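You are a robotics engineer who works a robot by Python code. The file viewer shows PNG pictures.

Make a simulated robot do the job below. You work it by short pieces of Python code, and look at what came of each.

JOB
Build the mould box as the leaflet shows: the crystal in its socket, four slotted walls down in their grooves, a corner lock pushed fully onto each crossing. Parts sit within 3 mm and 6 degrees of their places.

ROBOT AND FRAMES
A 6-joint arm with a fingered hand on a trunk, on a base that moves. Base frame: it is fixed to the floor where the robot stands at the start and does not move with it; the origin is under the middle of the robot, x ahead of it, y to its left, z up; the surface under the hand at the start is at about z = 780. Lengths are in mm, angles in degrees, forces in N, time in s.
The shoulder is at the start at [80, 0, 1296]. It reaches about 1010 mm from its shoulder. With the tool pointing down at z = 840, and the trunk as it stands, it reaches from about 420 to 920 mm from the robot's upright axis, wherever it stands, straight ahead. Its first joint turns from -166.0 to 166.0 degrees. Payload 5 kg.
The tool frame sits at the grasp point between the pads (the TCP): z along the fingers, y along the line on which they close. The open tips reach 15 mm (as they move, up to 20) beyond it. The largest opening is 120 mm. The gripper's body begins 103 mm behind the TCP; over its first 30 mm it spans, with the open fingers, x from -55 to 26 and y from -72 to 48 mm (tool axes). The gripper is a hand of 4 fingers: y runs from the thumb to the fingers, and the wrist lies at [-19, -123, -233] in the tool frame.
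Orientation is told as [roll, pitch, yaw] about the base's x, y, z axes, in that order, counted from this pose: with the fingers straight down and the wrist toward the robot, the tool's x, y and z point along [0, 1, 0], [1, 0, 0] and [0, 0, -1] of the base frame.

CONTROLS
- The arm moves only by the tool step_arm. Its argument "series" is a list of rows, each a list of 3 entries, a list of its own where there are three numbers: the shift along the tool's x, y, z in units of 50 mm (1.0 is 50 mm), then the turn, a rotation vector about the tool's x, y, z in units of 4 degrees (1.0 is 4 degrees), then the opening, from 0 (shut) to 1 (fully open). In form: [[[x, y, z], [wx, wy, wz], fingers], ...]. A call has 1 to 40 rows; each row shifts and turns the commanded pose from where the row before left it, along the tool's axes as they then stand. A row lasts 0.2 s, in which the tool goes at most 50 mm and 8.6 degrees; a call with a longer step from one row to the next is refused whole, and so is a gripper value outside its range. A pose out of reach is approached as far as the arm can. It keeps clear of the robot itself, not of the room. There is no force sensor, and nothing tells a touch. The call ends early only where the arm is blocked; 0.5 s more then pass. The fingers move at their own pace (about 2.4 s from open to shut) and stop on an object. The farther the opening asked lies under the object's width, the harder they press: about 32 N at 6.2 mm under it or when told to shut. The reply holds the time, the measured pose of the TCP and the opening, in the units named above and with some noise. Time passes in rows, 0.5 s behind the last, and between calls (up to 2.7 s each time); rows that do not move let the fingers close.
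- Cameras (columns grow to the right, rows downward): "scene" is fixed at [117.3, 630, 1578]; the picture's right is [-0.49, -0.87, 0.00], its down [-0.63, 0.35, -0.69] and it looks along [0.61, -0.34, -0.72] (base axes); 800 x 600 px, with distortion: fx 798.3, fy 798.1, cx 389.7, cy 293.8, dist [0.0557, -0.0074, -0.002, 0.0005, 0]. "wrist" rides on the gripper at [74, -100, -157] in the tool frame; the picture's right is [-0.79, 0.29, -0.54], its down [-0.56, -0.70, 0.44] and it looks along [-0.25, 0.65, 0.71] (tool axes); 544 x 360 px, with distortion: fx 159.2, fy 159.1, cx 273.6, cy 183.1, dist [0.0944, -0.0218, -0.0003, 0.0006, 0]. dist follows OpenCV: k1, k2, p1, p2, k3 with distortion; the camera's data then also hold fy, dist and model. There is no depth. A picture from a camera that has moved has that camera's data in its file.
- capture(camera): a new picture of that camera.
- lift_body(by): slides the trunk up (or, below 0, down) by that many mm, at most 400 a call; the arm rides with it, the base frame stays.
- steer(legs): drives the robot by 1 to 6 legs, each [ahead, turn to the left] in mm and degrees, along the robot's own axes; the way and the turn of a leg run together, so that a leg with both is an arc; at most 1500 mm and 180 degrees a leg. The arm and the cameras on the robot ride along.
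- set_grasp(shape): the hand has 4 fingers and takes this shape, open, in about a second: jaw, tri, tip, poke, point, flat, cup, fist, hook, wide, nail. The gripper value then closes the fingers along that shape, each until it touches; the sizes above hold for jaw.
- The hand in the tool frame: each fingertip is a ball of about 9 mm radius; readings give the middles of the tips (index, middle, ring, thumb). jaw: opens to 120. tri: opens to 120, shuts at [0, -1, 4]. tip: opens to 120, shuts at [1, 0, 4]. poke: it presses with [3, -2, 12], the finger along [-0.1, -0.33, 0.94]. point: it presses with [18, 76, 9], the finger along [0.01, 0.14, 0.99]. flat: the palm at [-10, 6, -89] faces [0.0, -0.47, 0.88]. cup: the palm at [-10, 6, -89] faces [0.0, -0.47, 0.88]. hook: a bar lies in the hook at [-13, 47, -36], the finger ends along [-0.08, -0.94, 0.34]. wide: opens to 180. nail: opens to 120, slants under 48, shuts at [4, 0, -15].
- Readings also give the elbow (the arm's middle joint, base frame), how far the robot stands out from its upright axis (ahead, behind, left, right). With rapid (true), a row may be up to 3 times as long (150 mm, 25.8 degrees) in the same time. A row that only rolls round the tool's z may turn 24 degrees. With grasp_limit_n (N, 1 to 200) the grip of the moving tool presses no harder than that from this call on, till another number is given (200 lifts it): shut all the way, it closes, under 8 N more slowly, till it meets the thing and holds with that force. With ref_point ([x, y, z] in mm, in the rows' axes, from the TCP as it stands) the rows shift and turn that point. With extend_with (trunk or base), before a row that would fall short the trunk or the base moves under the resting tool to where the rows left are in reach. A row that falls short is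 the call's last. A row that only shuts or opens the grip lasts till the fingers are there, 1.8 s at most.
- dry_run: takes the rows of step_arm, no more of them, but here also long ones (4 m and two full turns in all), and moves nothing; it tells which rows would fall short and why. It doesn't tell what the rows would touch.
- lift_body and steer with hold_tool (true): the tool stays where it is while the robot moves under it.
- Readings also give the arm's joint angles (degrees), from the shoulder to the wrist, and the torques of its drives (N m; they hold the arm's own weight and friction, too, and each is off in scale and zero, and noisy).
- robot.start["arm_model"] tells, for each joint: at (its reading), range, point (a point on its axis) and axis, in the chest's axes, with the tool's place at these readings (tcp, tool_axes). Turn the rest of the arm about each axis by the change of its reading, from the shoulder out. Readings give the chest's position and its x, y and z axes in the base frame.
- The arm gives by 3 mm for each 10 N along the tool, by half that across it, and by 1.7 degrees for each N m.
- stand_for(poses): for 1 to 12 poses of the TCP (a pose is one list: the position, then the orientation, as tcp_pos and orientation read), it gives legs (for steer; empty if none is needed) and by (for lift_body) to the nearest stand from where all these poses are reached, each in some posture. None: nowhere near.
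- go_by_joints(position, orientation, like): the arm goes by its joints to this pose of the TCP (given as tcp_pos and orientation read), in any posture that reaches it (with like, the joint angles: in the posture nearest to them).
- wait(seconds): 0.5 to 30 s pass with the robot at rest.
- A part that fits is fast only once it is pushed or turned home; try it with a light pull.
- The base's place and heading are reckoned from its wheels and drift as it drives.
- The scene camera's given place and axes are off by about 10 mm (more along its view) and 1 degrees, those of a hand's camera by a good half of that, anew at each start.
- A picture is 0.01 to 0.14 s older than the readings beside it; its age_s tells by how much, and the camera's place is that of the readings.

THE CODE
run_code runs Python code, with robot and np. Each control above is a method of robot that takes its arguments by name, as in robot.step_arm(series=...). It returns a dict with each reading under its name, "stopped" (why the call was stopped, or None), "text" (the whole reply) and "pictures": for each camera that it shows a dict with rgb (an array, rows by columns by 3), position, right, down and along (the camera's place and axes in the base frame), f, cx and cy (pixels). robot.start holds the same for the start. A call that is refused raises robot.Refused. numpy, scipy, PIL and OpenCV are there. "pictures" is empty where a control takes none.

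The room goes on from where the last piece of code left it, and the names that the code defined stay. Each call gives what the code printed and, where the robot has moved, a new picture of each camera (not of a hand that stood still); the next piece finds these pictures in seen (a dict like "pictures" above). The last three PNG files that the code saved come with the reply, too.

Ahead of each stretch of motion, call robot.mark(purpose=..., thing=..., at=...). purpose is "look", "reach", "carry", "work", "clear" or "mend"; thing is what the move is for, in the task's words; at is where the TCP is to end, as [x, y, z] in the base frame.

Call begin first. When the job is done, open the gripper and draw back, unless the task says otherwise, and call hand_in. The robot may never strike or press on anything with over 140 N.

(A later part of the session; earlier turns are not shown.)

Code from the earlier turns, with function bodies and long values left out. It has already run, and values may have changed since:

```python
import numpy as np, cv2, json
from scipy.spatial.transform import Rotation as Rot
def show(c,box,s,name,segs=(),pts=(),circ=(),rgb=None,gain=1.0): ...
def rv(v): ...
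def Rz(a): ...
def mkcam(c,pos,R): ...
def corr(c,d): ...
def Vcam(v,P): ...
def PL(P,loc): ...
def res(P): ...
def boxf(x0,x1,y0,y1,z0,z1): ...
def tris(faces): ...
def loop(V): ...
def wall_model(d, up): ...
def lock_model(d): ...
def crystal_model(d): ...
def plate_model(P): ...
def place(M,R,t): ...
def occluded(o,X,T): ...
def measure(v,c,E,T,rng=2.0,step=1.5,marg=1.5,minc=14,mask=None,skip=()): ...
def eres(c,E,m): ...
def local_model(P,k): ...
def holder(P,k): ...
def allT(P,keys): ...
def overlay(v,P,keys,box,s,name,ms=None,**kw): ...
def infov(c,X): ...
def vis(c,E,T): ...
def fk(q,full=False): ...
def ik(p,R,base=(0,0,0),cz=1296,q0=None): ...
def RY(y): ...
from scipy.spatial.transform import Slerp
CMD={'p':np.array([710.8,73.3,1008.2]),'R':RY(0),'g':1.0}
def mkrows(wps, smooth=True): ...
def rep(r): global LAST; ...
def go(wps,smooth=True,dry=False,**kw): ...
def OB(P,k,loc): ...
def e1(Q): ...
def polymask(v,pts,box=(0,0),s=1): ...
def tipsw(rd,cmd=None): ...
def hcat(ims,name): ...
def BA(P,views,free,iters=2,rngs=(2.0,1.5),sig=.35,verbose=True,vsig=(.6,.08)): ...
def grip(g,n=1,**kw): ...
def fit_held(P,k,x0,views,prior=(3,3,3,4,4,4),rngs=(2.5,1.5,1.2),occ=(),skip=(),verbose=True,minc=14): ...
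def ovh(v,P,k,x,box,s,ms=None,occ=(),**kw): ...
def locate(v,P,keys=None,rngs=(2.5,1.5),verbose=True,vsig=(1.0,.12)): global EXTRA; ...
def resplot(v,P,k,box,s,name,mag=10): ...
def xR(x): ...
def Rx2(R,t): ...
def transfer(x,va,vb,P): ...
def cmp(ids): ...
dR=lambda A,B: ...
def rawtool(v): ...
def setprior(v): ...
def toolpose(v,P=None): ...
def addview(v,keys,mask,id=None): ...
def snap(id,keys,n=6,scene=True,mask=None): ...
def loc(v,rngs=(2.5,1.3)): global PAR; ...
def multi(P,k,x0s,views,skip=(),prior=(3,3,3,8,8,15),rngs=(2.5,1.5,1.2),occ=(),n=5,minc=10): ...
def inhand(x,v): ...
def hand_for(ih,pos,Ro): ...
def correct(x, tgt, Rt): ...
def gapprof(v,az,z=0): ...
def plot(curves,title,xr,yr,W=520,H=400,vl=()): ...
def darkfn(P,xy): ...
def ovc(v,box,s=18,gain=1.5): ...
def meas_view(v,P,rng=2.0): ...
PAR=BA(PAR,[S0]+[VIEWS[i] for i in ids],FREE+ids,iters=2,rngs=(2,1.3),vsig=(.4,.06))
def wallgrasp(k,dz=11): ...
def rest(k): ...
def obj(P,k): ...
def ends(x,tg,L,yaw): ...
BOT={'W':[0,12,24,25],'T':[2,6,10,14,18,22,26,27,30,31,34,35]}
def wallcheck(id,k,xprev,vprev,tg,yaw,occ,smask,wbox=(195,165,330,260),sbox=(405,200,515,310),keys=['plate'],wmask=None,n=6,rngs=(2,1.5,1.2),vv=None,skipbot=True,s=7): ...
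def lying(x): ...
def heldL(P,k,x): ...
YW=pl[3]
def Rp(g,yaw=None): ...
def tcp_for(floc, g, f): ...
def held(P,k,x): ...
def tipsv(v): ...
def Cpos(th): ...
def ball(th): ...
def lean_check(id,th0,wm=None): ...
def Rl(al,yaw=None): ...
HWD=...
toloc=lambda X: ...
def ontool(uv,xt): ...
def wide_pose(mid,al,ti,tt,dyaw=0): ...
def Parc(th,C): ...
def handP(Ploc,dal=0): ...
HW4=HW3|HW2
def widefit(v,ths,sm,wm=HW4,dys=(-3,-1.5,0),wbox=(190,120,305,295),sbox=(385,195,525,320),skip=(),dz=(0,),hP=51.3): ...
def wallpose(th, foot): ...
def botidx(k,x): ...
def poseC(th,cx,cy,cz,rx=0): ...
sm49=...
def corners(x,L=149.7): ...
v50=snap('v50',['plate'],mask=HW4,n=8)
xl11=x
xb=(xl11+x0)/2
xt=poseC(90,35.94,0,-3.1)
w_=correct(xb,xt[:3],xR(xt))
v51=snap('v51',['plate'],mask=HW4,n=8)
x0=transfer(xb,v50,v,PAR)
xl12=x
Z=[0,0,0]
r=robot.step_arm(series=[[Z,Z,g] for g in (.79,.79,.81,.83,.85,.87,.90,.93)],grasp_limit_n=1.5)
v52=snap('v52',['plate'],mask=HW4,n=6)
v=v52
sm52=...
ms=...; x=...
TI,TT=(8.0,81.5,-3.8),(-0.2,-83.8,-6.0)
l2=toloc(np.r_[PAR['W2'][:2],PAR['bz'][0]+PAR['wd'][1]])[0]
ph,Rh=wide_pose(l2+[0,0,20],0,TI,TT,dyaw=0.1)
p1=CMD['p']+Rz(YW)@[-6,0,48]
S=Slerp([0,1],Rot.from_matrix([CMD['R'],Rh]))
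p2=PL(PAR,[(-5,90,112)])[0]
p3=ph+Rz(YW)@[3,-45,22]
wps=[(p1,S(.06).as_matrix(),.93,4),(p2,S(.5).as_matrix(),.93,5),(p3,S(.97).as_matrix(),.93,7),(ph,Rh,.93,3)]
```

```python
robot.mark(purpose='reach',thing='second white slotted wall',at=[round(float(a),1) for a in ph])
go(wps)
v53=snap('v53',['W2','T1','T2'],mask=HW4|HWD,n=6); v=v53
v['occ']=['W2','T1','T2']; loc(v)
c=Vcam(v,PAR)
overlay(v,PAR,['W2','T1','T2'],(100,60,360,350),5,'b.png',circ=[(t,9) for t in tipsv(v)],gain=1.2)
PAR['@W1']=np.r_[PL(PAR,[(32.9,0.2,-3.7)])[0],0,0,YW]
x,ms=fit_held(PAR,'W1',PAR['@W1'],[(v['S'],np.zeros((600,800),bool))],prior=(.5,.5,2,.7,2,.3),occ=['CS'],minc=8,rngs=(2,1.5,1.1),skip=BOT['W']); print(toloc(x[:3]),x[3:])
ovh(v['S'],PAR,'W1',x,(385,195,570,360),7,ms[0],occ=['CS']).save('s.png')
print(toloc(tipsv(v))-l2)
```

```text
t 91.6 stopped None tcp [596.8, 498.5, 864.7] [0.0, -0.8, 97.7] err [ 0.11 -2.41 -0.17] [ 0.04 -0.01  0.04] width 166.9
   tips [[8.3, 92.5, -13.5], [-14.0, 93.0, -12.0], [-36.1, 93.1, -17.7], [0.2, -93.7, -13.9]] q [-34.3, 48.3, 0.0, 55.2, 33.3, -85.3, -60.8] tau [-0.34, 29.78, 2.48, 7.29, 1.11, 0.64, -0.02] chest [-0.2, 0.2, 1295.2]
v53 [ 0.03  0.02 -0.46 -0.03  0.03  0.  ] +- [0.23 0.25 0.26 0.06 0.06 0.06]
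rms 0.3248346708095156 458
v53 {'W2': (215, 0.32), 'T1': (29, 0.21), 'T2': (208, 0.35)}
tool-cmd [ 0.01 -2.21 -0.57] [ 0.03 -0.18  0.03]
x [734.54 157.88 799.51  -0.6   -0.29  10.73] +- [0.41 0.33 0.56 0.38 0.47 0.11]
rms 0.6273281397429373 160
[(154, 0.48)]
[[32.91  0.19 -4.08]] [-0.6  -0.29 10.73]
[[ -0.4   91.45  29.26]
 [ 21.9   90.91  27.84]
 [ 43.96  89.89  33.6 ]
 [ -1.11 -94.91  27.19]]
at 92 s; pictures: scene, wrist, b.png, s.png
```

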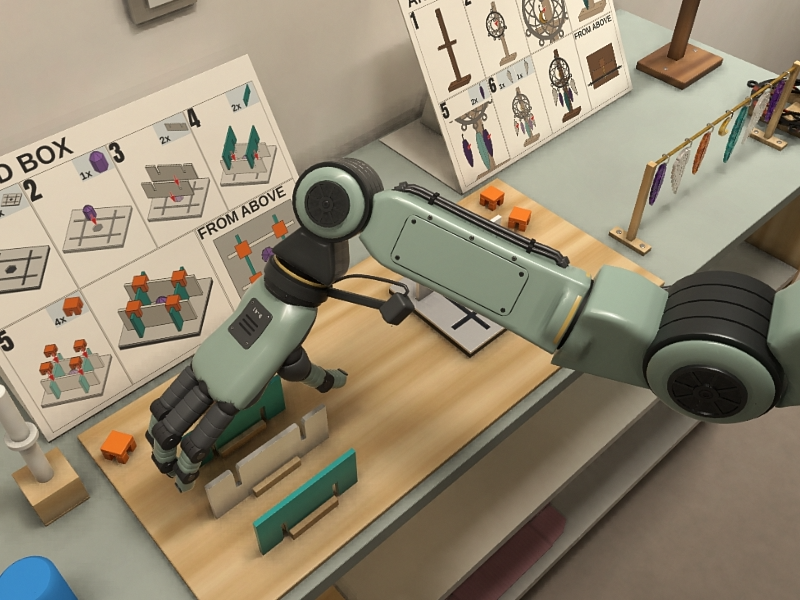

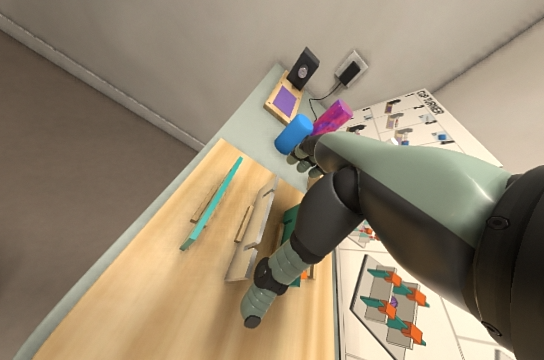

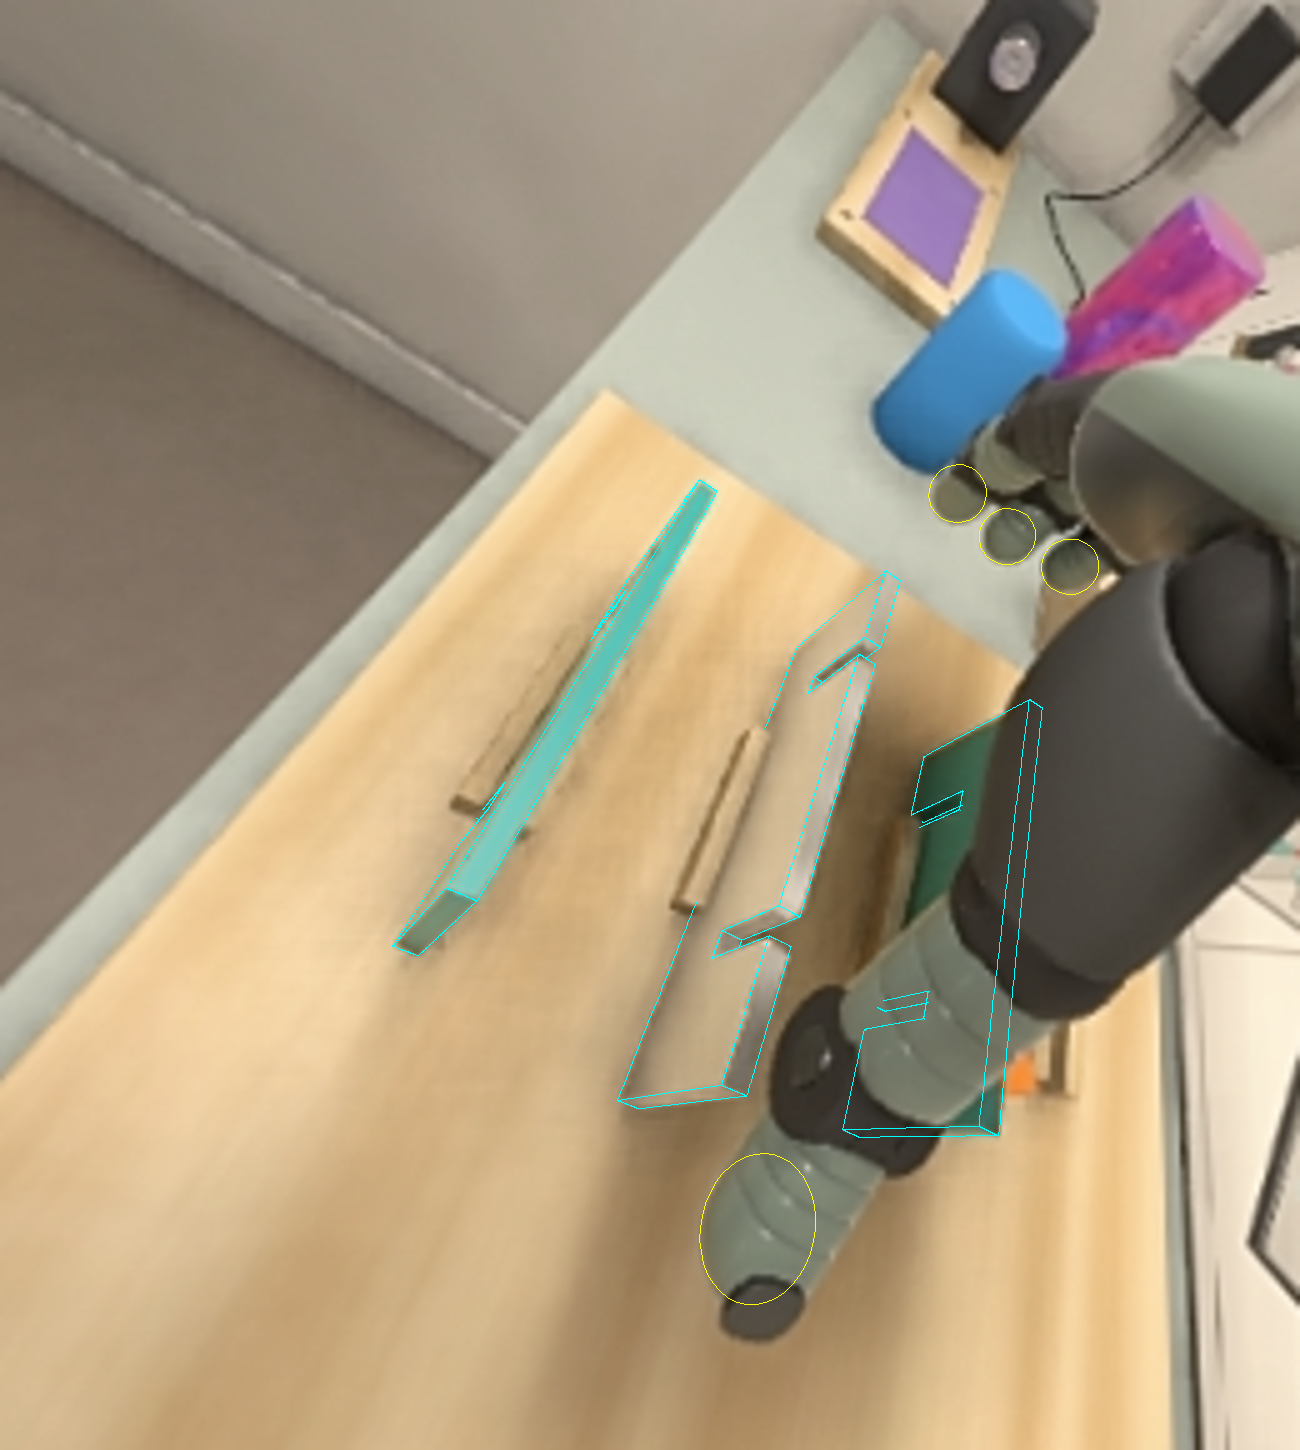

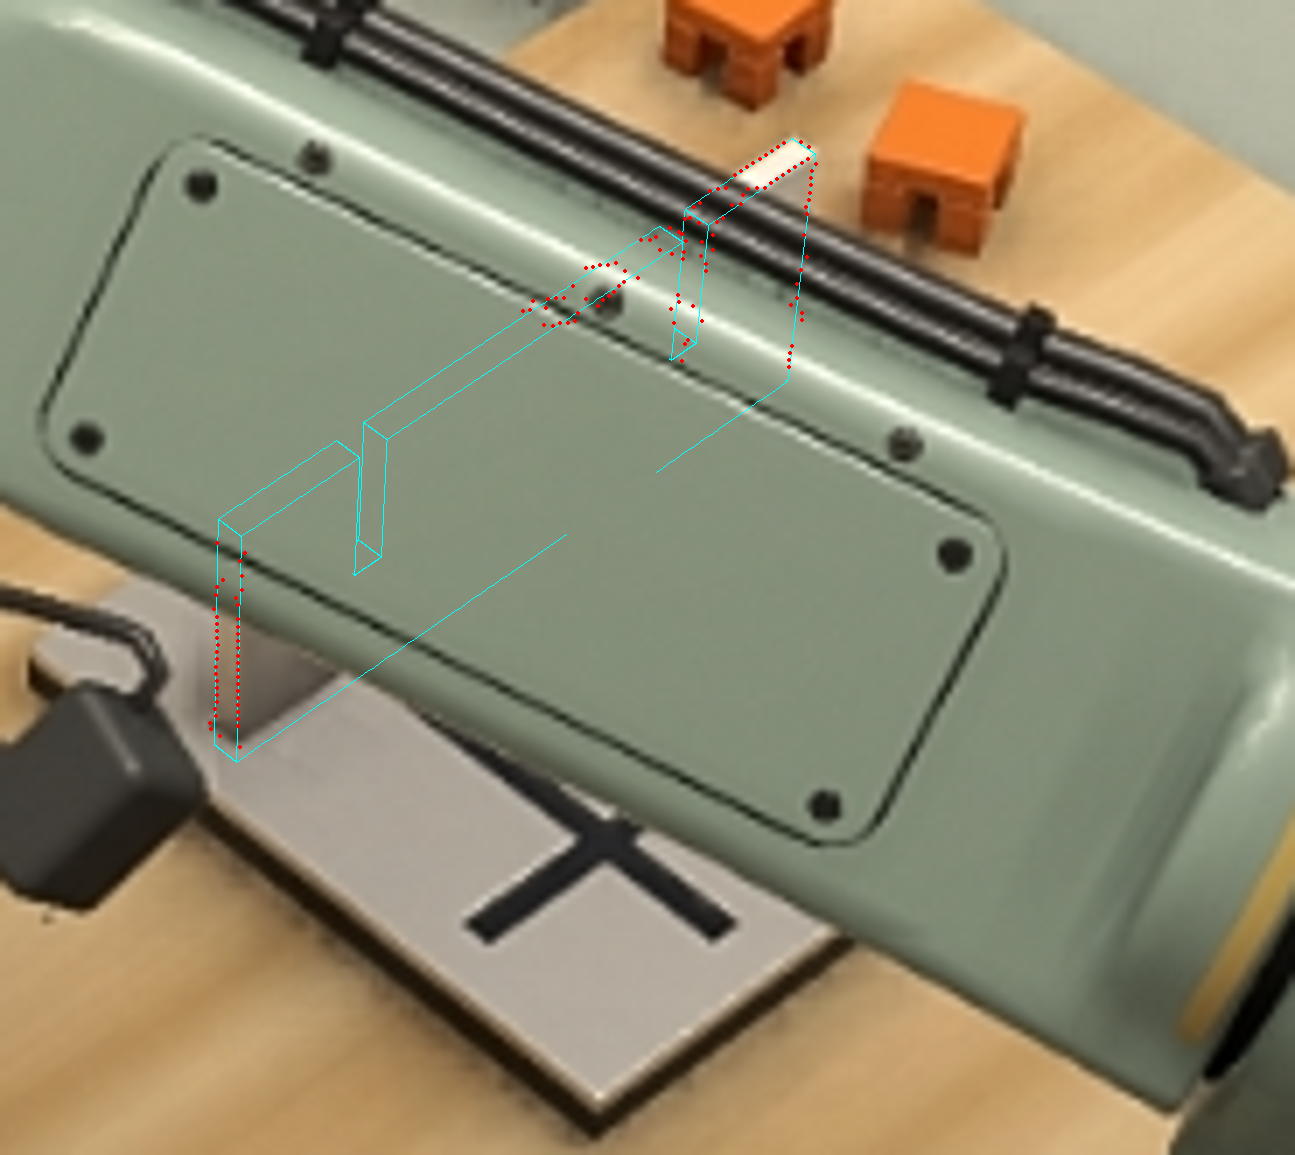

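```python
pg,Rg=wide_pose(l2+[0.5,1.5,-7.5],0,TI,TT,dyaw=0.1)
robot.mark(purpose='reach',thing='second white slotted wall',at=[round(float(a),1) for a in pg])
go([(pg,Rg,.885,5),(pg,Rg,.79,1),(pg,Rg,.79,5)],grasp_limit_n=6)
v54=snap('v54',['T1','T2'],mask=HW4,n=6); v=v54
v['occ']=['W2','T1','T2']; loc(v)
x,ms=fit_held(PAR,'W2',rest('W2'),[(v,HW4)],prior=(1,2,.5,.5,1,.5),occ=['T1','T2'],minc=8,rngs=(2,1.5,1.1),skip=BOT['W']); print(x-rest('W2'),'tips',((tipsv(v)-x[:3])@xR(x)).round(1).tolist())
xw=x
hcat([ovh(v,PAR,'W2',x,(215,135,330,320),6,ms[0],gain=1.3),show(v['S'],(140,350,380,560),5,None)],'a.png')
```

```text
t 94.3 stopped None tcp [597.1, 501.6, 836.4] [-0.1, -1.0, 97.7] err [ 0.19 -0.88 -0.97] [ 0.25 -0.09  0.04] width 145.5
   tips [[8.1, 83.8, -4.4], [-14.3, 77.3, -1.3], [-35.4, 75.6, -1.5], [-0.3, -82.4, -6.4]] q [-34.4, 47.9, 0.0, 51.2, 33.8, -81.5, -63.2] tau [-0.4, 28.34, 2.09, 6.42, 0.93, 0.55, -0.01] chest [-0.3, 0.1, 1295.2]
v54 [ 0.1   0.36 -0.78 -0.06  0.04 -0.01] +- [0.24 0.23 0.27 0.06 0.06 0.06]
rms 0.3603817738899011 276
v54 {'T1': (38, 0.3), 'T2': (232, 0.35)}
tool-cmd [ 0.06 -1.65 -0.39] [ 0.26 -0.14 -0.04]
x [592.53 501.08 789.8   -0.27   0.25  10.77] +- [0.35 0.36 0.34 0.23 0.38 0.12]
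rms 0.37721607635980775 292
[(286, 0.27)]
[-0.45  1.89 -0.39 -0.27  0.25  0.26] tips [[0.6, 82.7, 53.4], [22.6, 75.1, 50.3], [43.6, 72.2, 50.6], [-0.2, -83.7, 51.8]]
at 94 s; pictures: scene, wrist, a.png
```

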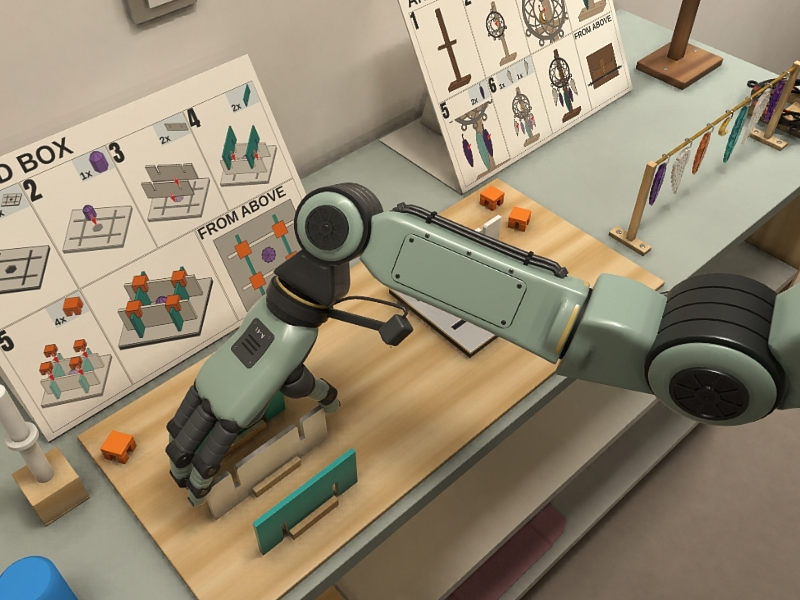

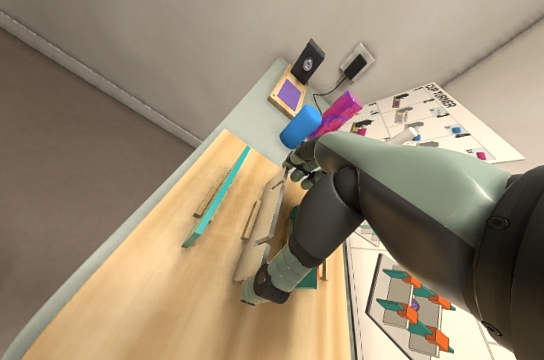

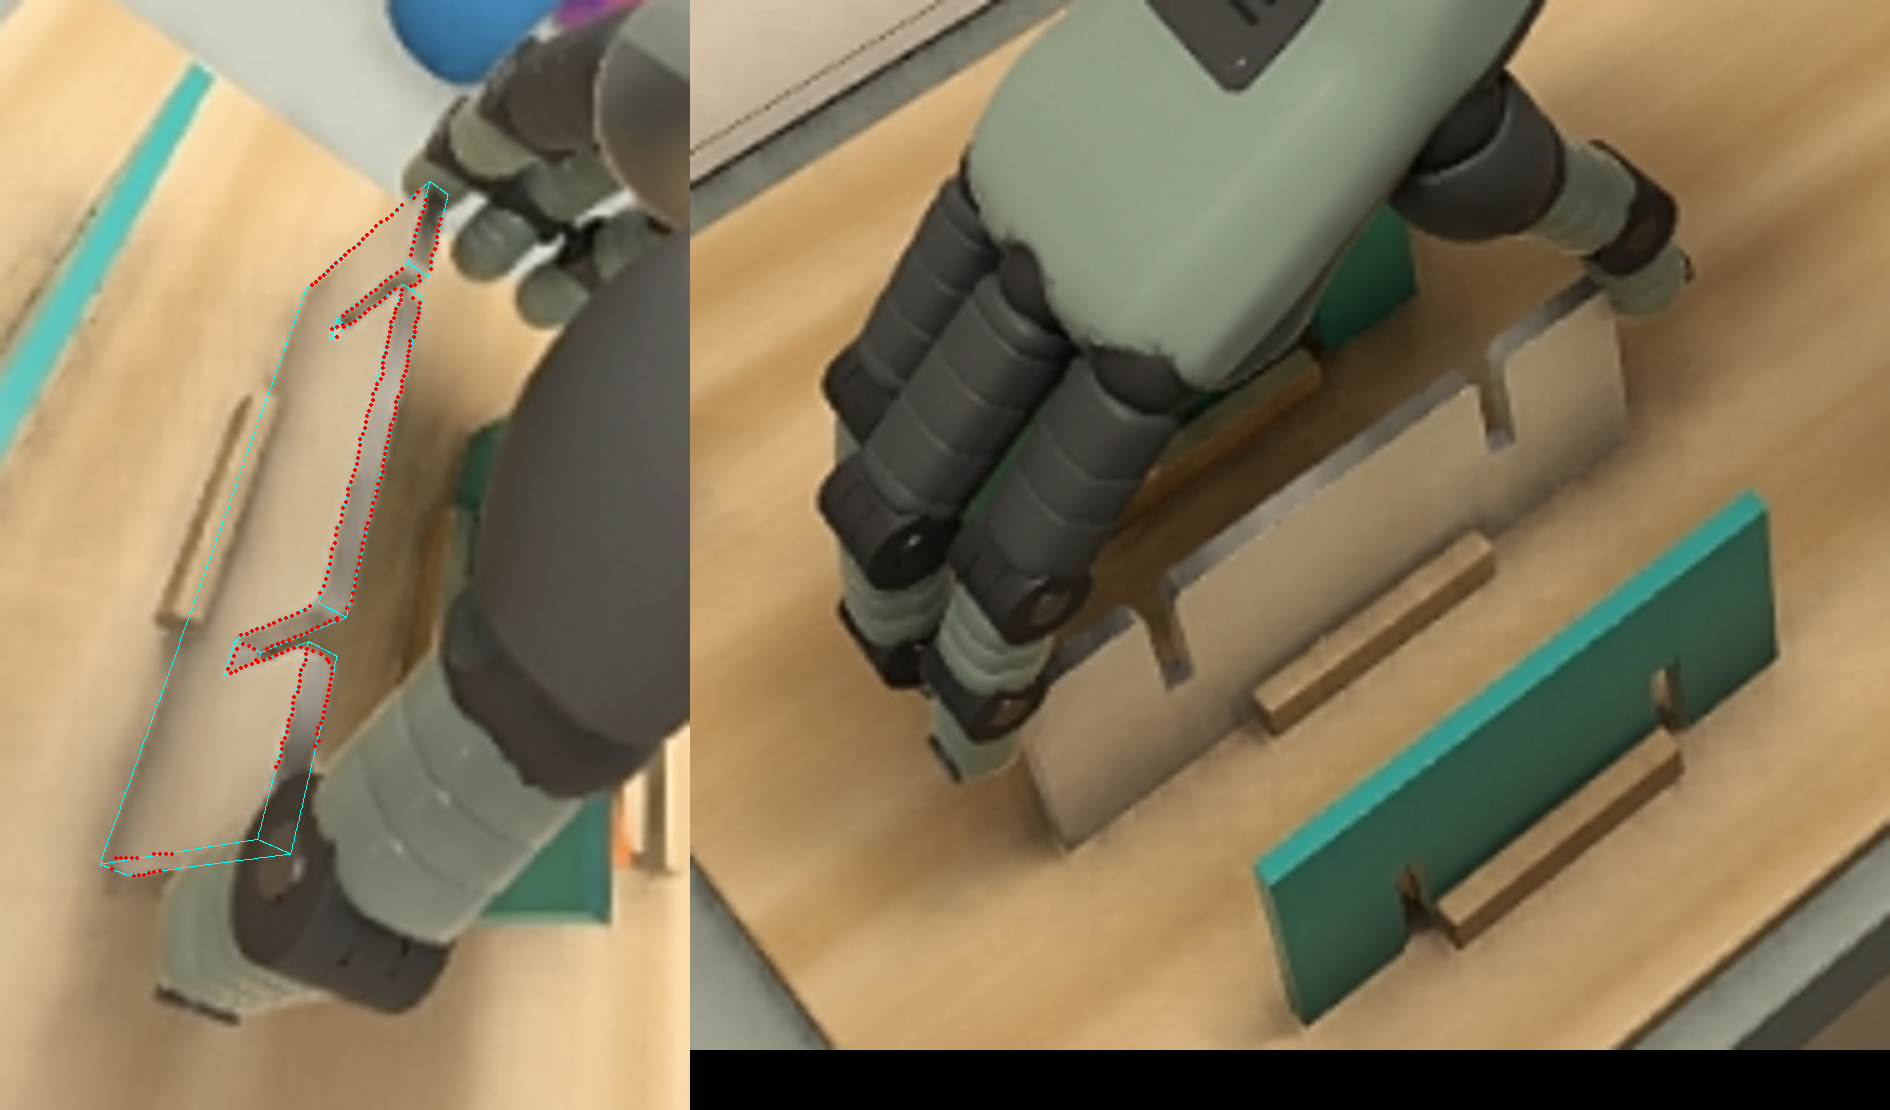

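```python
tgn=PL(PAR,[(-32.94,0,0)])[0]
pf,Rf=correct(xw,tgn+[0,0,-3.8],Rz(YW))
robot.mark(purpose='carry',thing='second white slotted wall',at=[round(float(a),1) for a in pf])
go([(CMD['p']+[0,0,8],None,.79,3)])
v55=snap('v55',['T1','T2'],mask=HW4,n=6); v=v55
x0=transfer(xw,v54,v,PAR); PAR['@W2']=x0
v['occ']=['@W2','T1','T2']; loc(v); x0=transfer(xw,v54,v,PAR)
x,ms=fit_held(PAR,'W2',x0,[(v,HW4)],prior=(1,2,2,1,1,.5),occ=['T1','T2'],minc=8,rngs=(2,1.5,1.1),skip=BOT['W']); print(x-x0,'tips',((tipsv(v)-x[:3])@xR(x)).round(1).tolist())
xw2=x
hcat([ovh(v,PAR,'W2',x,(215,135,330,320),6,ms[0],gain=1.3),ovh(v['S'],PAR,'W2',x,(170,370,370,540),6)],'a.png')
```

```text
t 95.4 stopped None tcp [597.7, 501.9, 843.8] [0.0, -0.8, 97.9] err [ 0.79 -0.58 -1.57] [ 0.04 -0.01  0.24] width 145.3
   tips [[7.9, 82.4, -5.2], [-14.3, 77.3, -1.3], [-35.2, 75.2, -1.9], [-0.3, -82.4, -6.4]] q [-34.4, 48.1, 0.0, 52.0, 33.5, -82.4, -62.6] tau [-0.02, 30.92, 2.01, 7.18, 1.22, 0.5, -0.01] chest [-0.0, 0.4, 1295.2]
v55 [-0.34  0.02 -0.27 -0.04  0.02  0.02] +- [0.24 0.24 0.29 0.06 0.06 0.06]
rms 0.3420116573235835 266
v55 {'T1': (33, 0.22), 'T2': (227, 0.36)}
tool-cmd [ 0.12 -1.02 -2.23] [ 0.1  -0.19  0.07]
x [592.68 501.11 795.2   -0.8    0.24  11.04] +- [0.35 0.41 0.47 0.25 0.37 0.13]
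rms 0.3892768071685794 297
[(291, 0.28)]
[ 0.04 -0.47 -0.75 -0.36  0.01  0.16] tips [[1.0, 81.4, 55.5], [22.9, 75.1, 51.6], [43.6, 71.8, 52.2], [-0.4, -83.6, 52.0]]
at 95 s; pictures: scene, wrist, a.png
```

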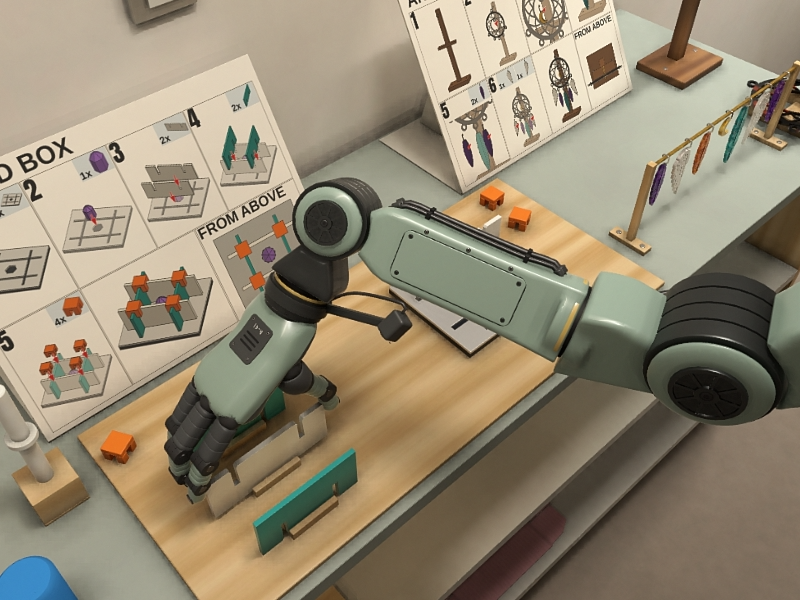

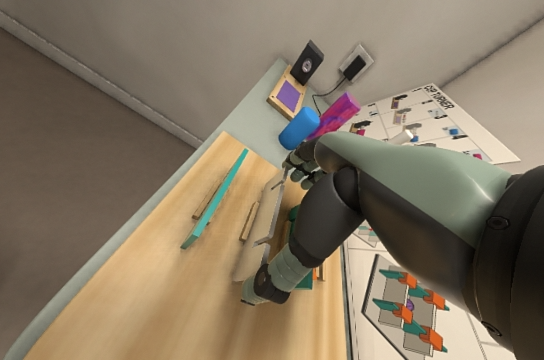

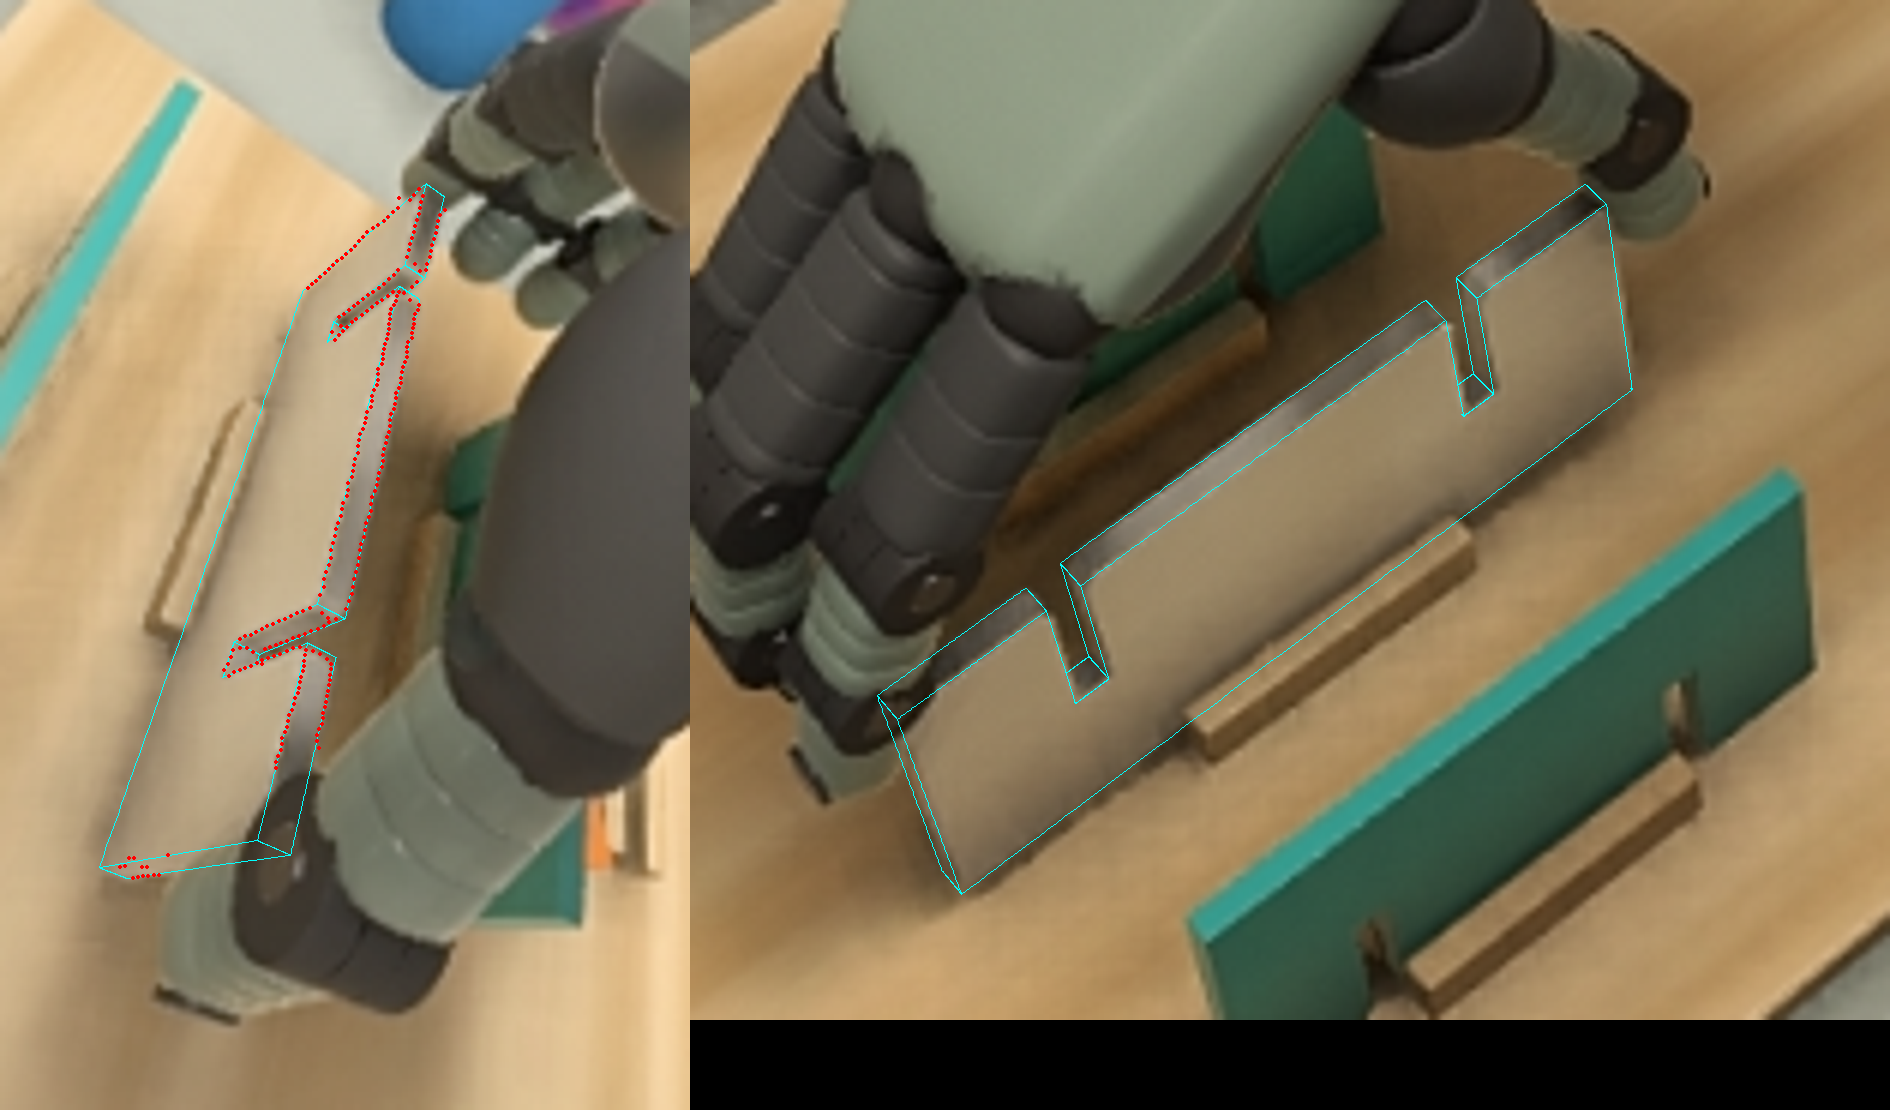

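```python
r=robot.wait(seconds=1.2); rep(r)
v56=snap('v56',['T1','T2'],mask=HW4,n=6); v=v56
v['occ']=['@W2','T1','T2']; loc(v); x0=transfer(xw2,v55,v,PAR)
x,ms=fit_held(PAR,'W2',x0,[(v,HW4)],prior=(1,2,2,1,1,.5),occ=['T1','T2'],minc=8,rngs=(2,1.5,1.1),skip=BOT['W']); print(x-x0,'tips',((tipsv(v)-x[:3])@xR(x)).round(1).tolist())
xw3=x
hcat([show(vv,(255,150,310,205),10,None,gain=1.4) for vv in (v54,v55,v56)],'a.png')
```

```text
t 96.6 stopped None tcp [597.4, 500.8, 844.1] [0.0, -0.8, 97.9] err [ 0.49 -1.68 -1.27] [ 0.04 -0.01  0.24] width 145.3
   tips [[7.9, 82.4, -5.2], [-14.3, 77.3, -1.3], [-35.2, 75.2, -1.9], [-0.3, -82.4, -6.4]] q [-34.4, 48.0, 0.0, 52.4, 33.5, -82.6, -62.5] tau [0.36, 30.61, 1.72, 7.72, 1.1, 0.53, 0.04] chest [-0.0, 0.4, 1295.2]
v56 [-0.56 -0.07 -0.5  -0.04  0.    0.05] +- [0.24 0.25 0.29 0.06 0.06 0.06]
rms 0.3526507374563721 264
v56 {'T1': (33, 0.31), 'T2': (225, 0.35)}
tool-cmd [-0.24 -1.94 -1.24] [ 0.04 -0.18  0.06]
x [592.36 499.85 796.49  -0.92   0.09  11.  ] +- [0.35 0.41 0.46 0.25 0.37 0.13]
rms 0.4150604179472134 299
[(293, 0.31)]
[ 0.05 -0.29  0.3  -0.07 -0.17 -0.03] tips [[1.1, 81.6, 55.2], [23.0, 75.4, 51.3], [43.7, 72.1, 51.9], [-0.1, -83.3, 51.6]]
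at 97 s; pictures: scene, wrist, a.png
```

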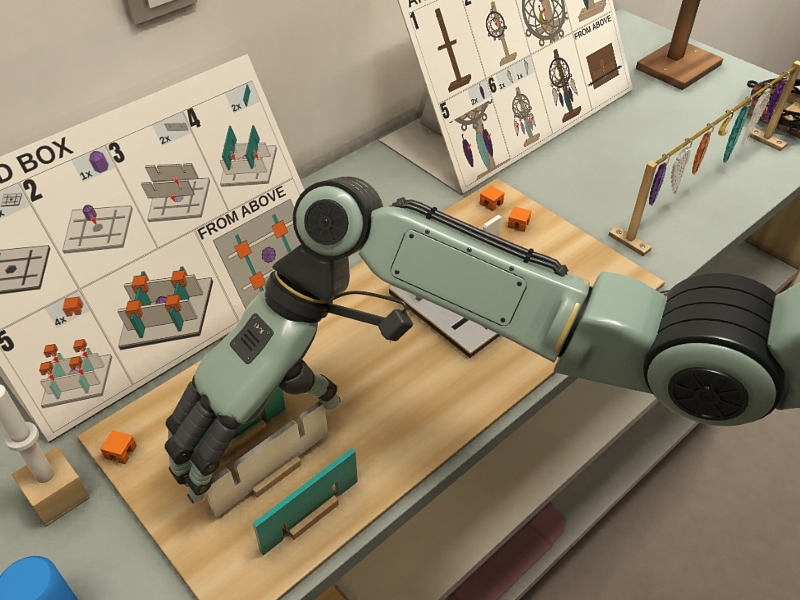

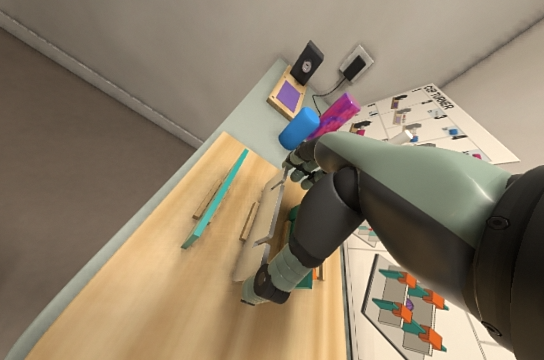

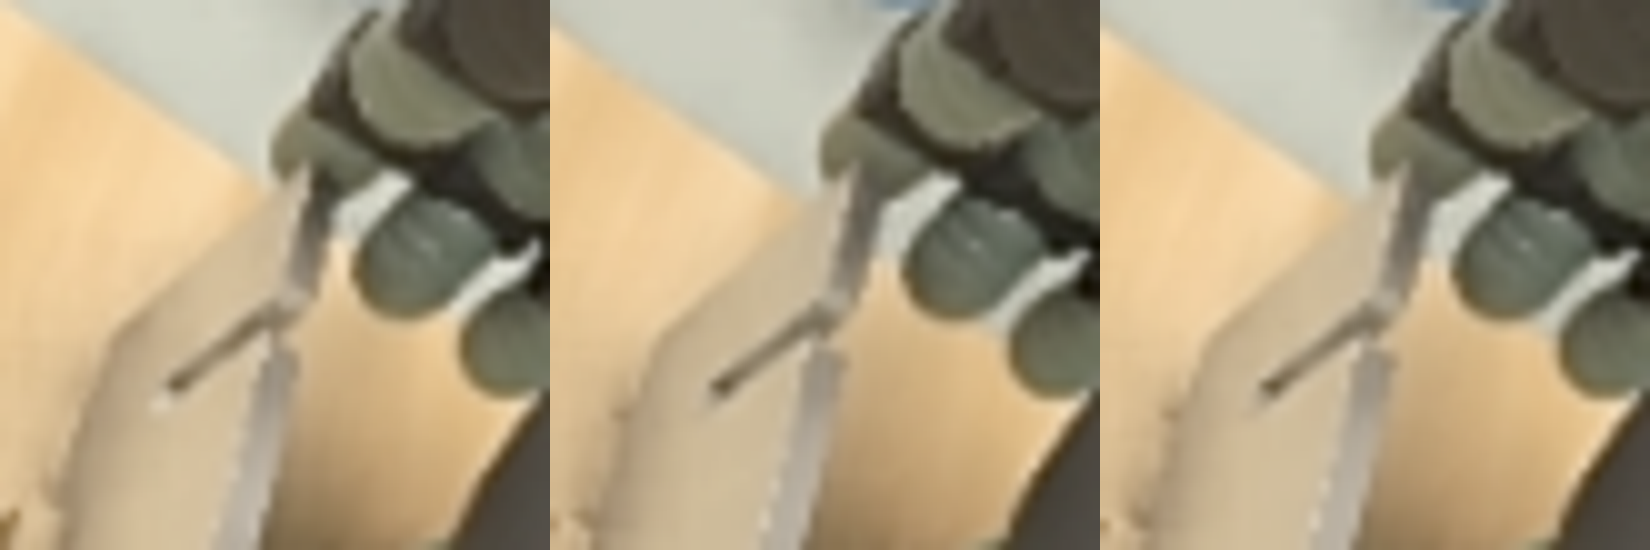

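```python
xm=(xw3+transfer(xw2,v55,v56,PAR))/2; xm[:3]=xw3[:3]
ph,Rh=correct(xm,tgn+[0,0,7],Rz(YW)); ph=ph+(toolpose(v56)[0]-CMD['p'])*0.7   # the lag of the first joint reverses on the way back
p0=CMD['p'].copy(); pa=p0+[0,0,13]; pb=ph+[0,0,7]
pa2=pa+(pb-pa)*.05; pa2[2]=pb[2]+1
pb0=pa2+(pb-pa2)*.93
print(p0,pa,pa2,pb0,ph)
go([(pa,None,.79,2),(pa2,None,.79,2),(pb0,Rh,.79,9),(ph,Rh,.79,3)])
v57=snap('v57',['plate'],mask=HW4,n=8); v=v57
PAR['@W2']=transfer(xm,v56,v,PAR); v['occ']=['plate','CS','@W1','@W2']; loc(v); x0=transfer(xm,v56,v,PAR)
print('carried',toloc(x0[:3]),x0[3:])
hcat([ovh(v,PAR,'W2',x0,(170,120,330,320),6,gain=1.3),ovh(v['S'],PAR,'W2',x0,(385,195,570,360),6)],'a.png')
```

```text
[596.91 502.48 845.37] [596.91 502.48 858.37] [600.77 484.67 866.63] [669.06 169.94 865.7 ] [674.2  146.25 858.63]
t 100.3 stopped None tcp [676.4, 145.4, 858.1] [0.0, -1.4, 97.2] err [ 2.2  -0.85 -0.53] [-0.26  0.07  0.15] width 144.8
   tips [[7.3, 83.7, -3.5], [-14.3, 77.3, -1.3], [-35.2, 75.2, -1.9], [-0.3, -82.4, -6.4]] q [-1.9, 41.2, 0.0, 67.8, 40.6, -108.0, -82.0] tau [-0.3, 27.42, 1.95, 6.71, 1.11, 0.13, 0.07] chest [0.1, 0.0, 1295.2]
v57 [-0.01 -0.07  0.14  0.03 -0.02 -0.07] +- [0.25 0.25 0.2  0.05 0.05 0.05]
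rms 0.29119599910939414 309
v57 {'plate': (303, 0.19)}
tool-cmd [ 1.28 -0.18 -0.02] [-0.25  0.11  0.13]
carried [[-31.8   -0.07   7.41]] [-0.23  0.34 10.47]
at 100 s; pictures: scene, wrist
```

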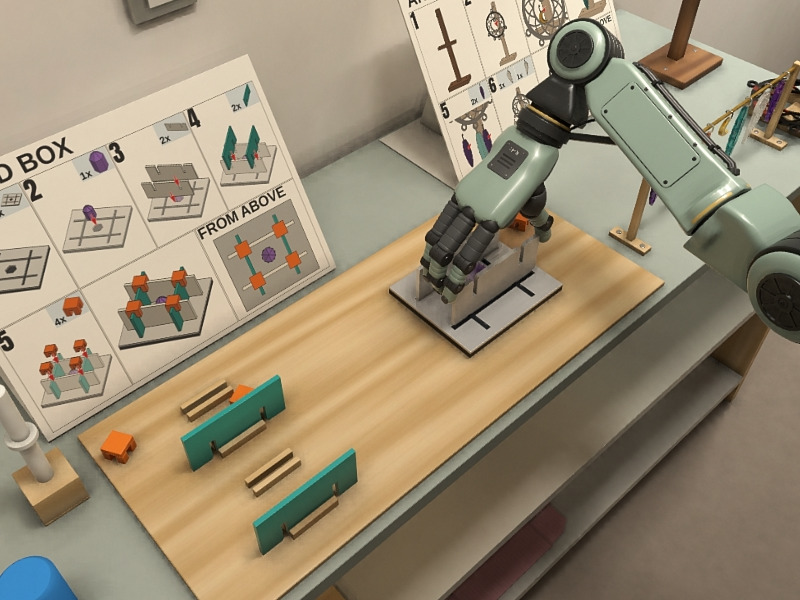

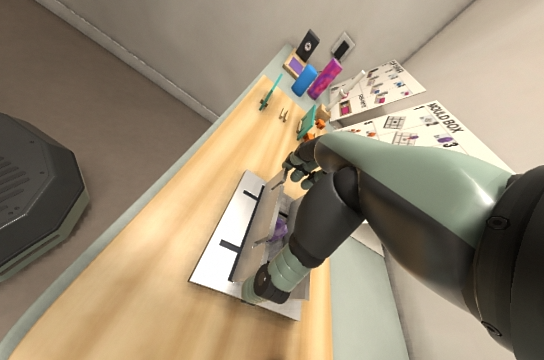

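```python
sm57=polymask(v['S'],[(418,262),(424,235),(445,200),(470,165),(530,130),(562,150),(548,200),(556,240),(540,246),(530,222),(500,232),(474,280),(458,297),(447,305),(438,295),(424,280)])
x,ms=fit_held(PAR,'W2',x0,[(v,HW4),(v['S'],sm57)],prior=(1.5,2,2,1,1.5,.7),occ=['CS'],minc=8,rngs=(2,1.5,1.1)); print(toloc(x[:3]),x[3:],'tips',((tipsv(v)-x[:3])@xR(x)).round(1).tolist())
xw4=x; print(corners(x))
hcat([ovh(v,PAR,'W2',x,(205,150,310,300),7,ms[0],gain=1.3),ovh(v['S'],PAR,'W2',x,(425,205,570,345),7,ms[1])],'a1.png')
hcat([show(v,(205,150,310,300),7,None,gain=1.3),show(v['S'],(425,205,570,345),7,None)],'b1.png')
```

```text
x [671.08 145.71 810.15  -0.31   0.44  10.25] +- [0.08 0.12 0.14 0.15 0.09 0.06]
rms 0.4416532187349576 733
[(375, 0.3), (352, 0.31)]
[[-31.71  -0.31   6.56]] [-0.31  0.44 10.25] tips [[1.2, 83.1, 54.5], [22.4, 75.6, 52.3], [43.2, 72.4, 52.9], [-0.1, -83.2, 52.4]]
[[-34.51  74.54   6.18]
 [-28.51  74.53   6.13]
 [-34.9  -75.15   7.  ]
 [-28.91 -75.17   6.95]]
at 100 s; pictures: a1.png, b1.png
```

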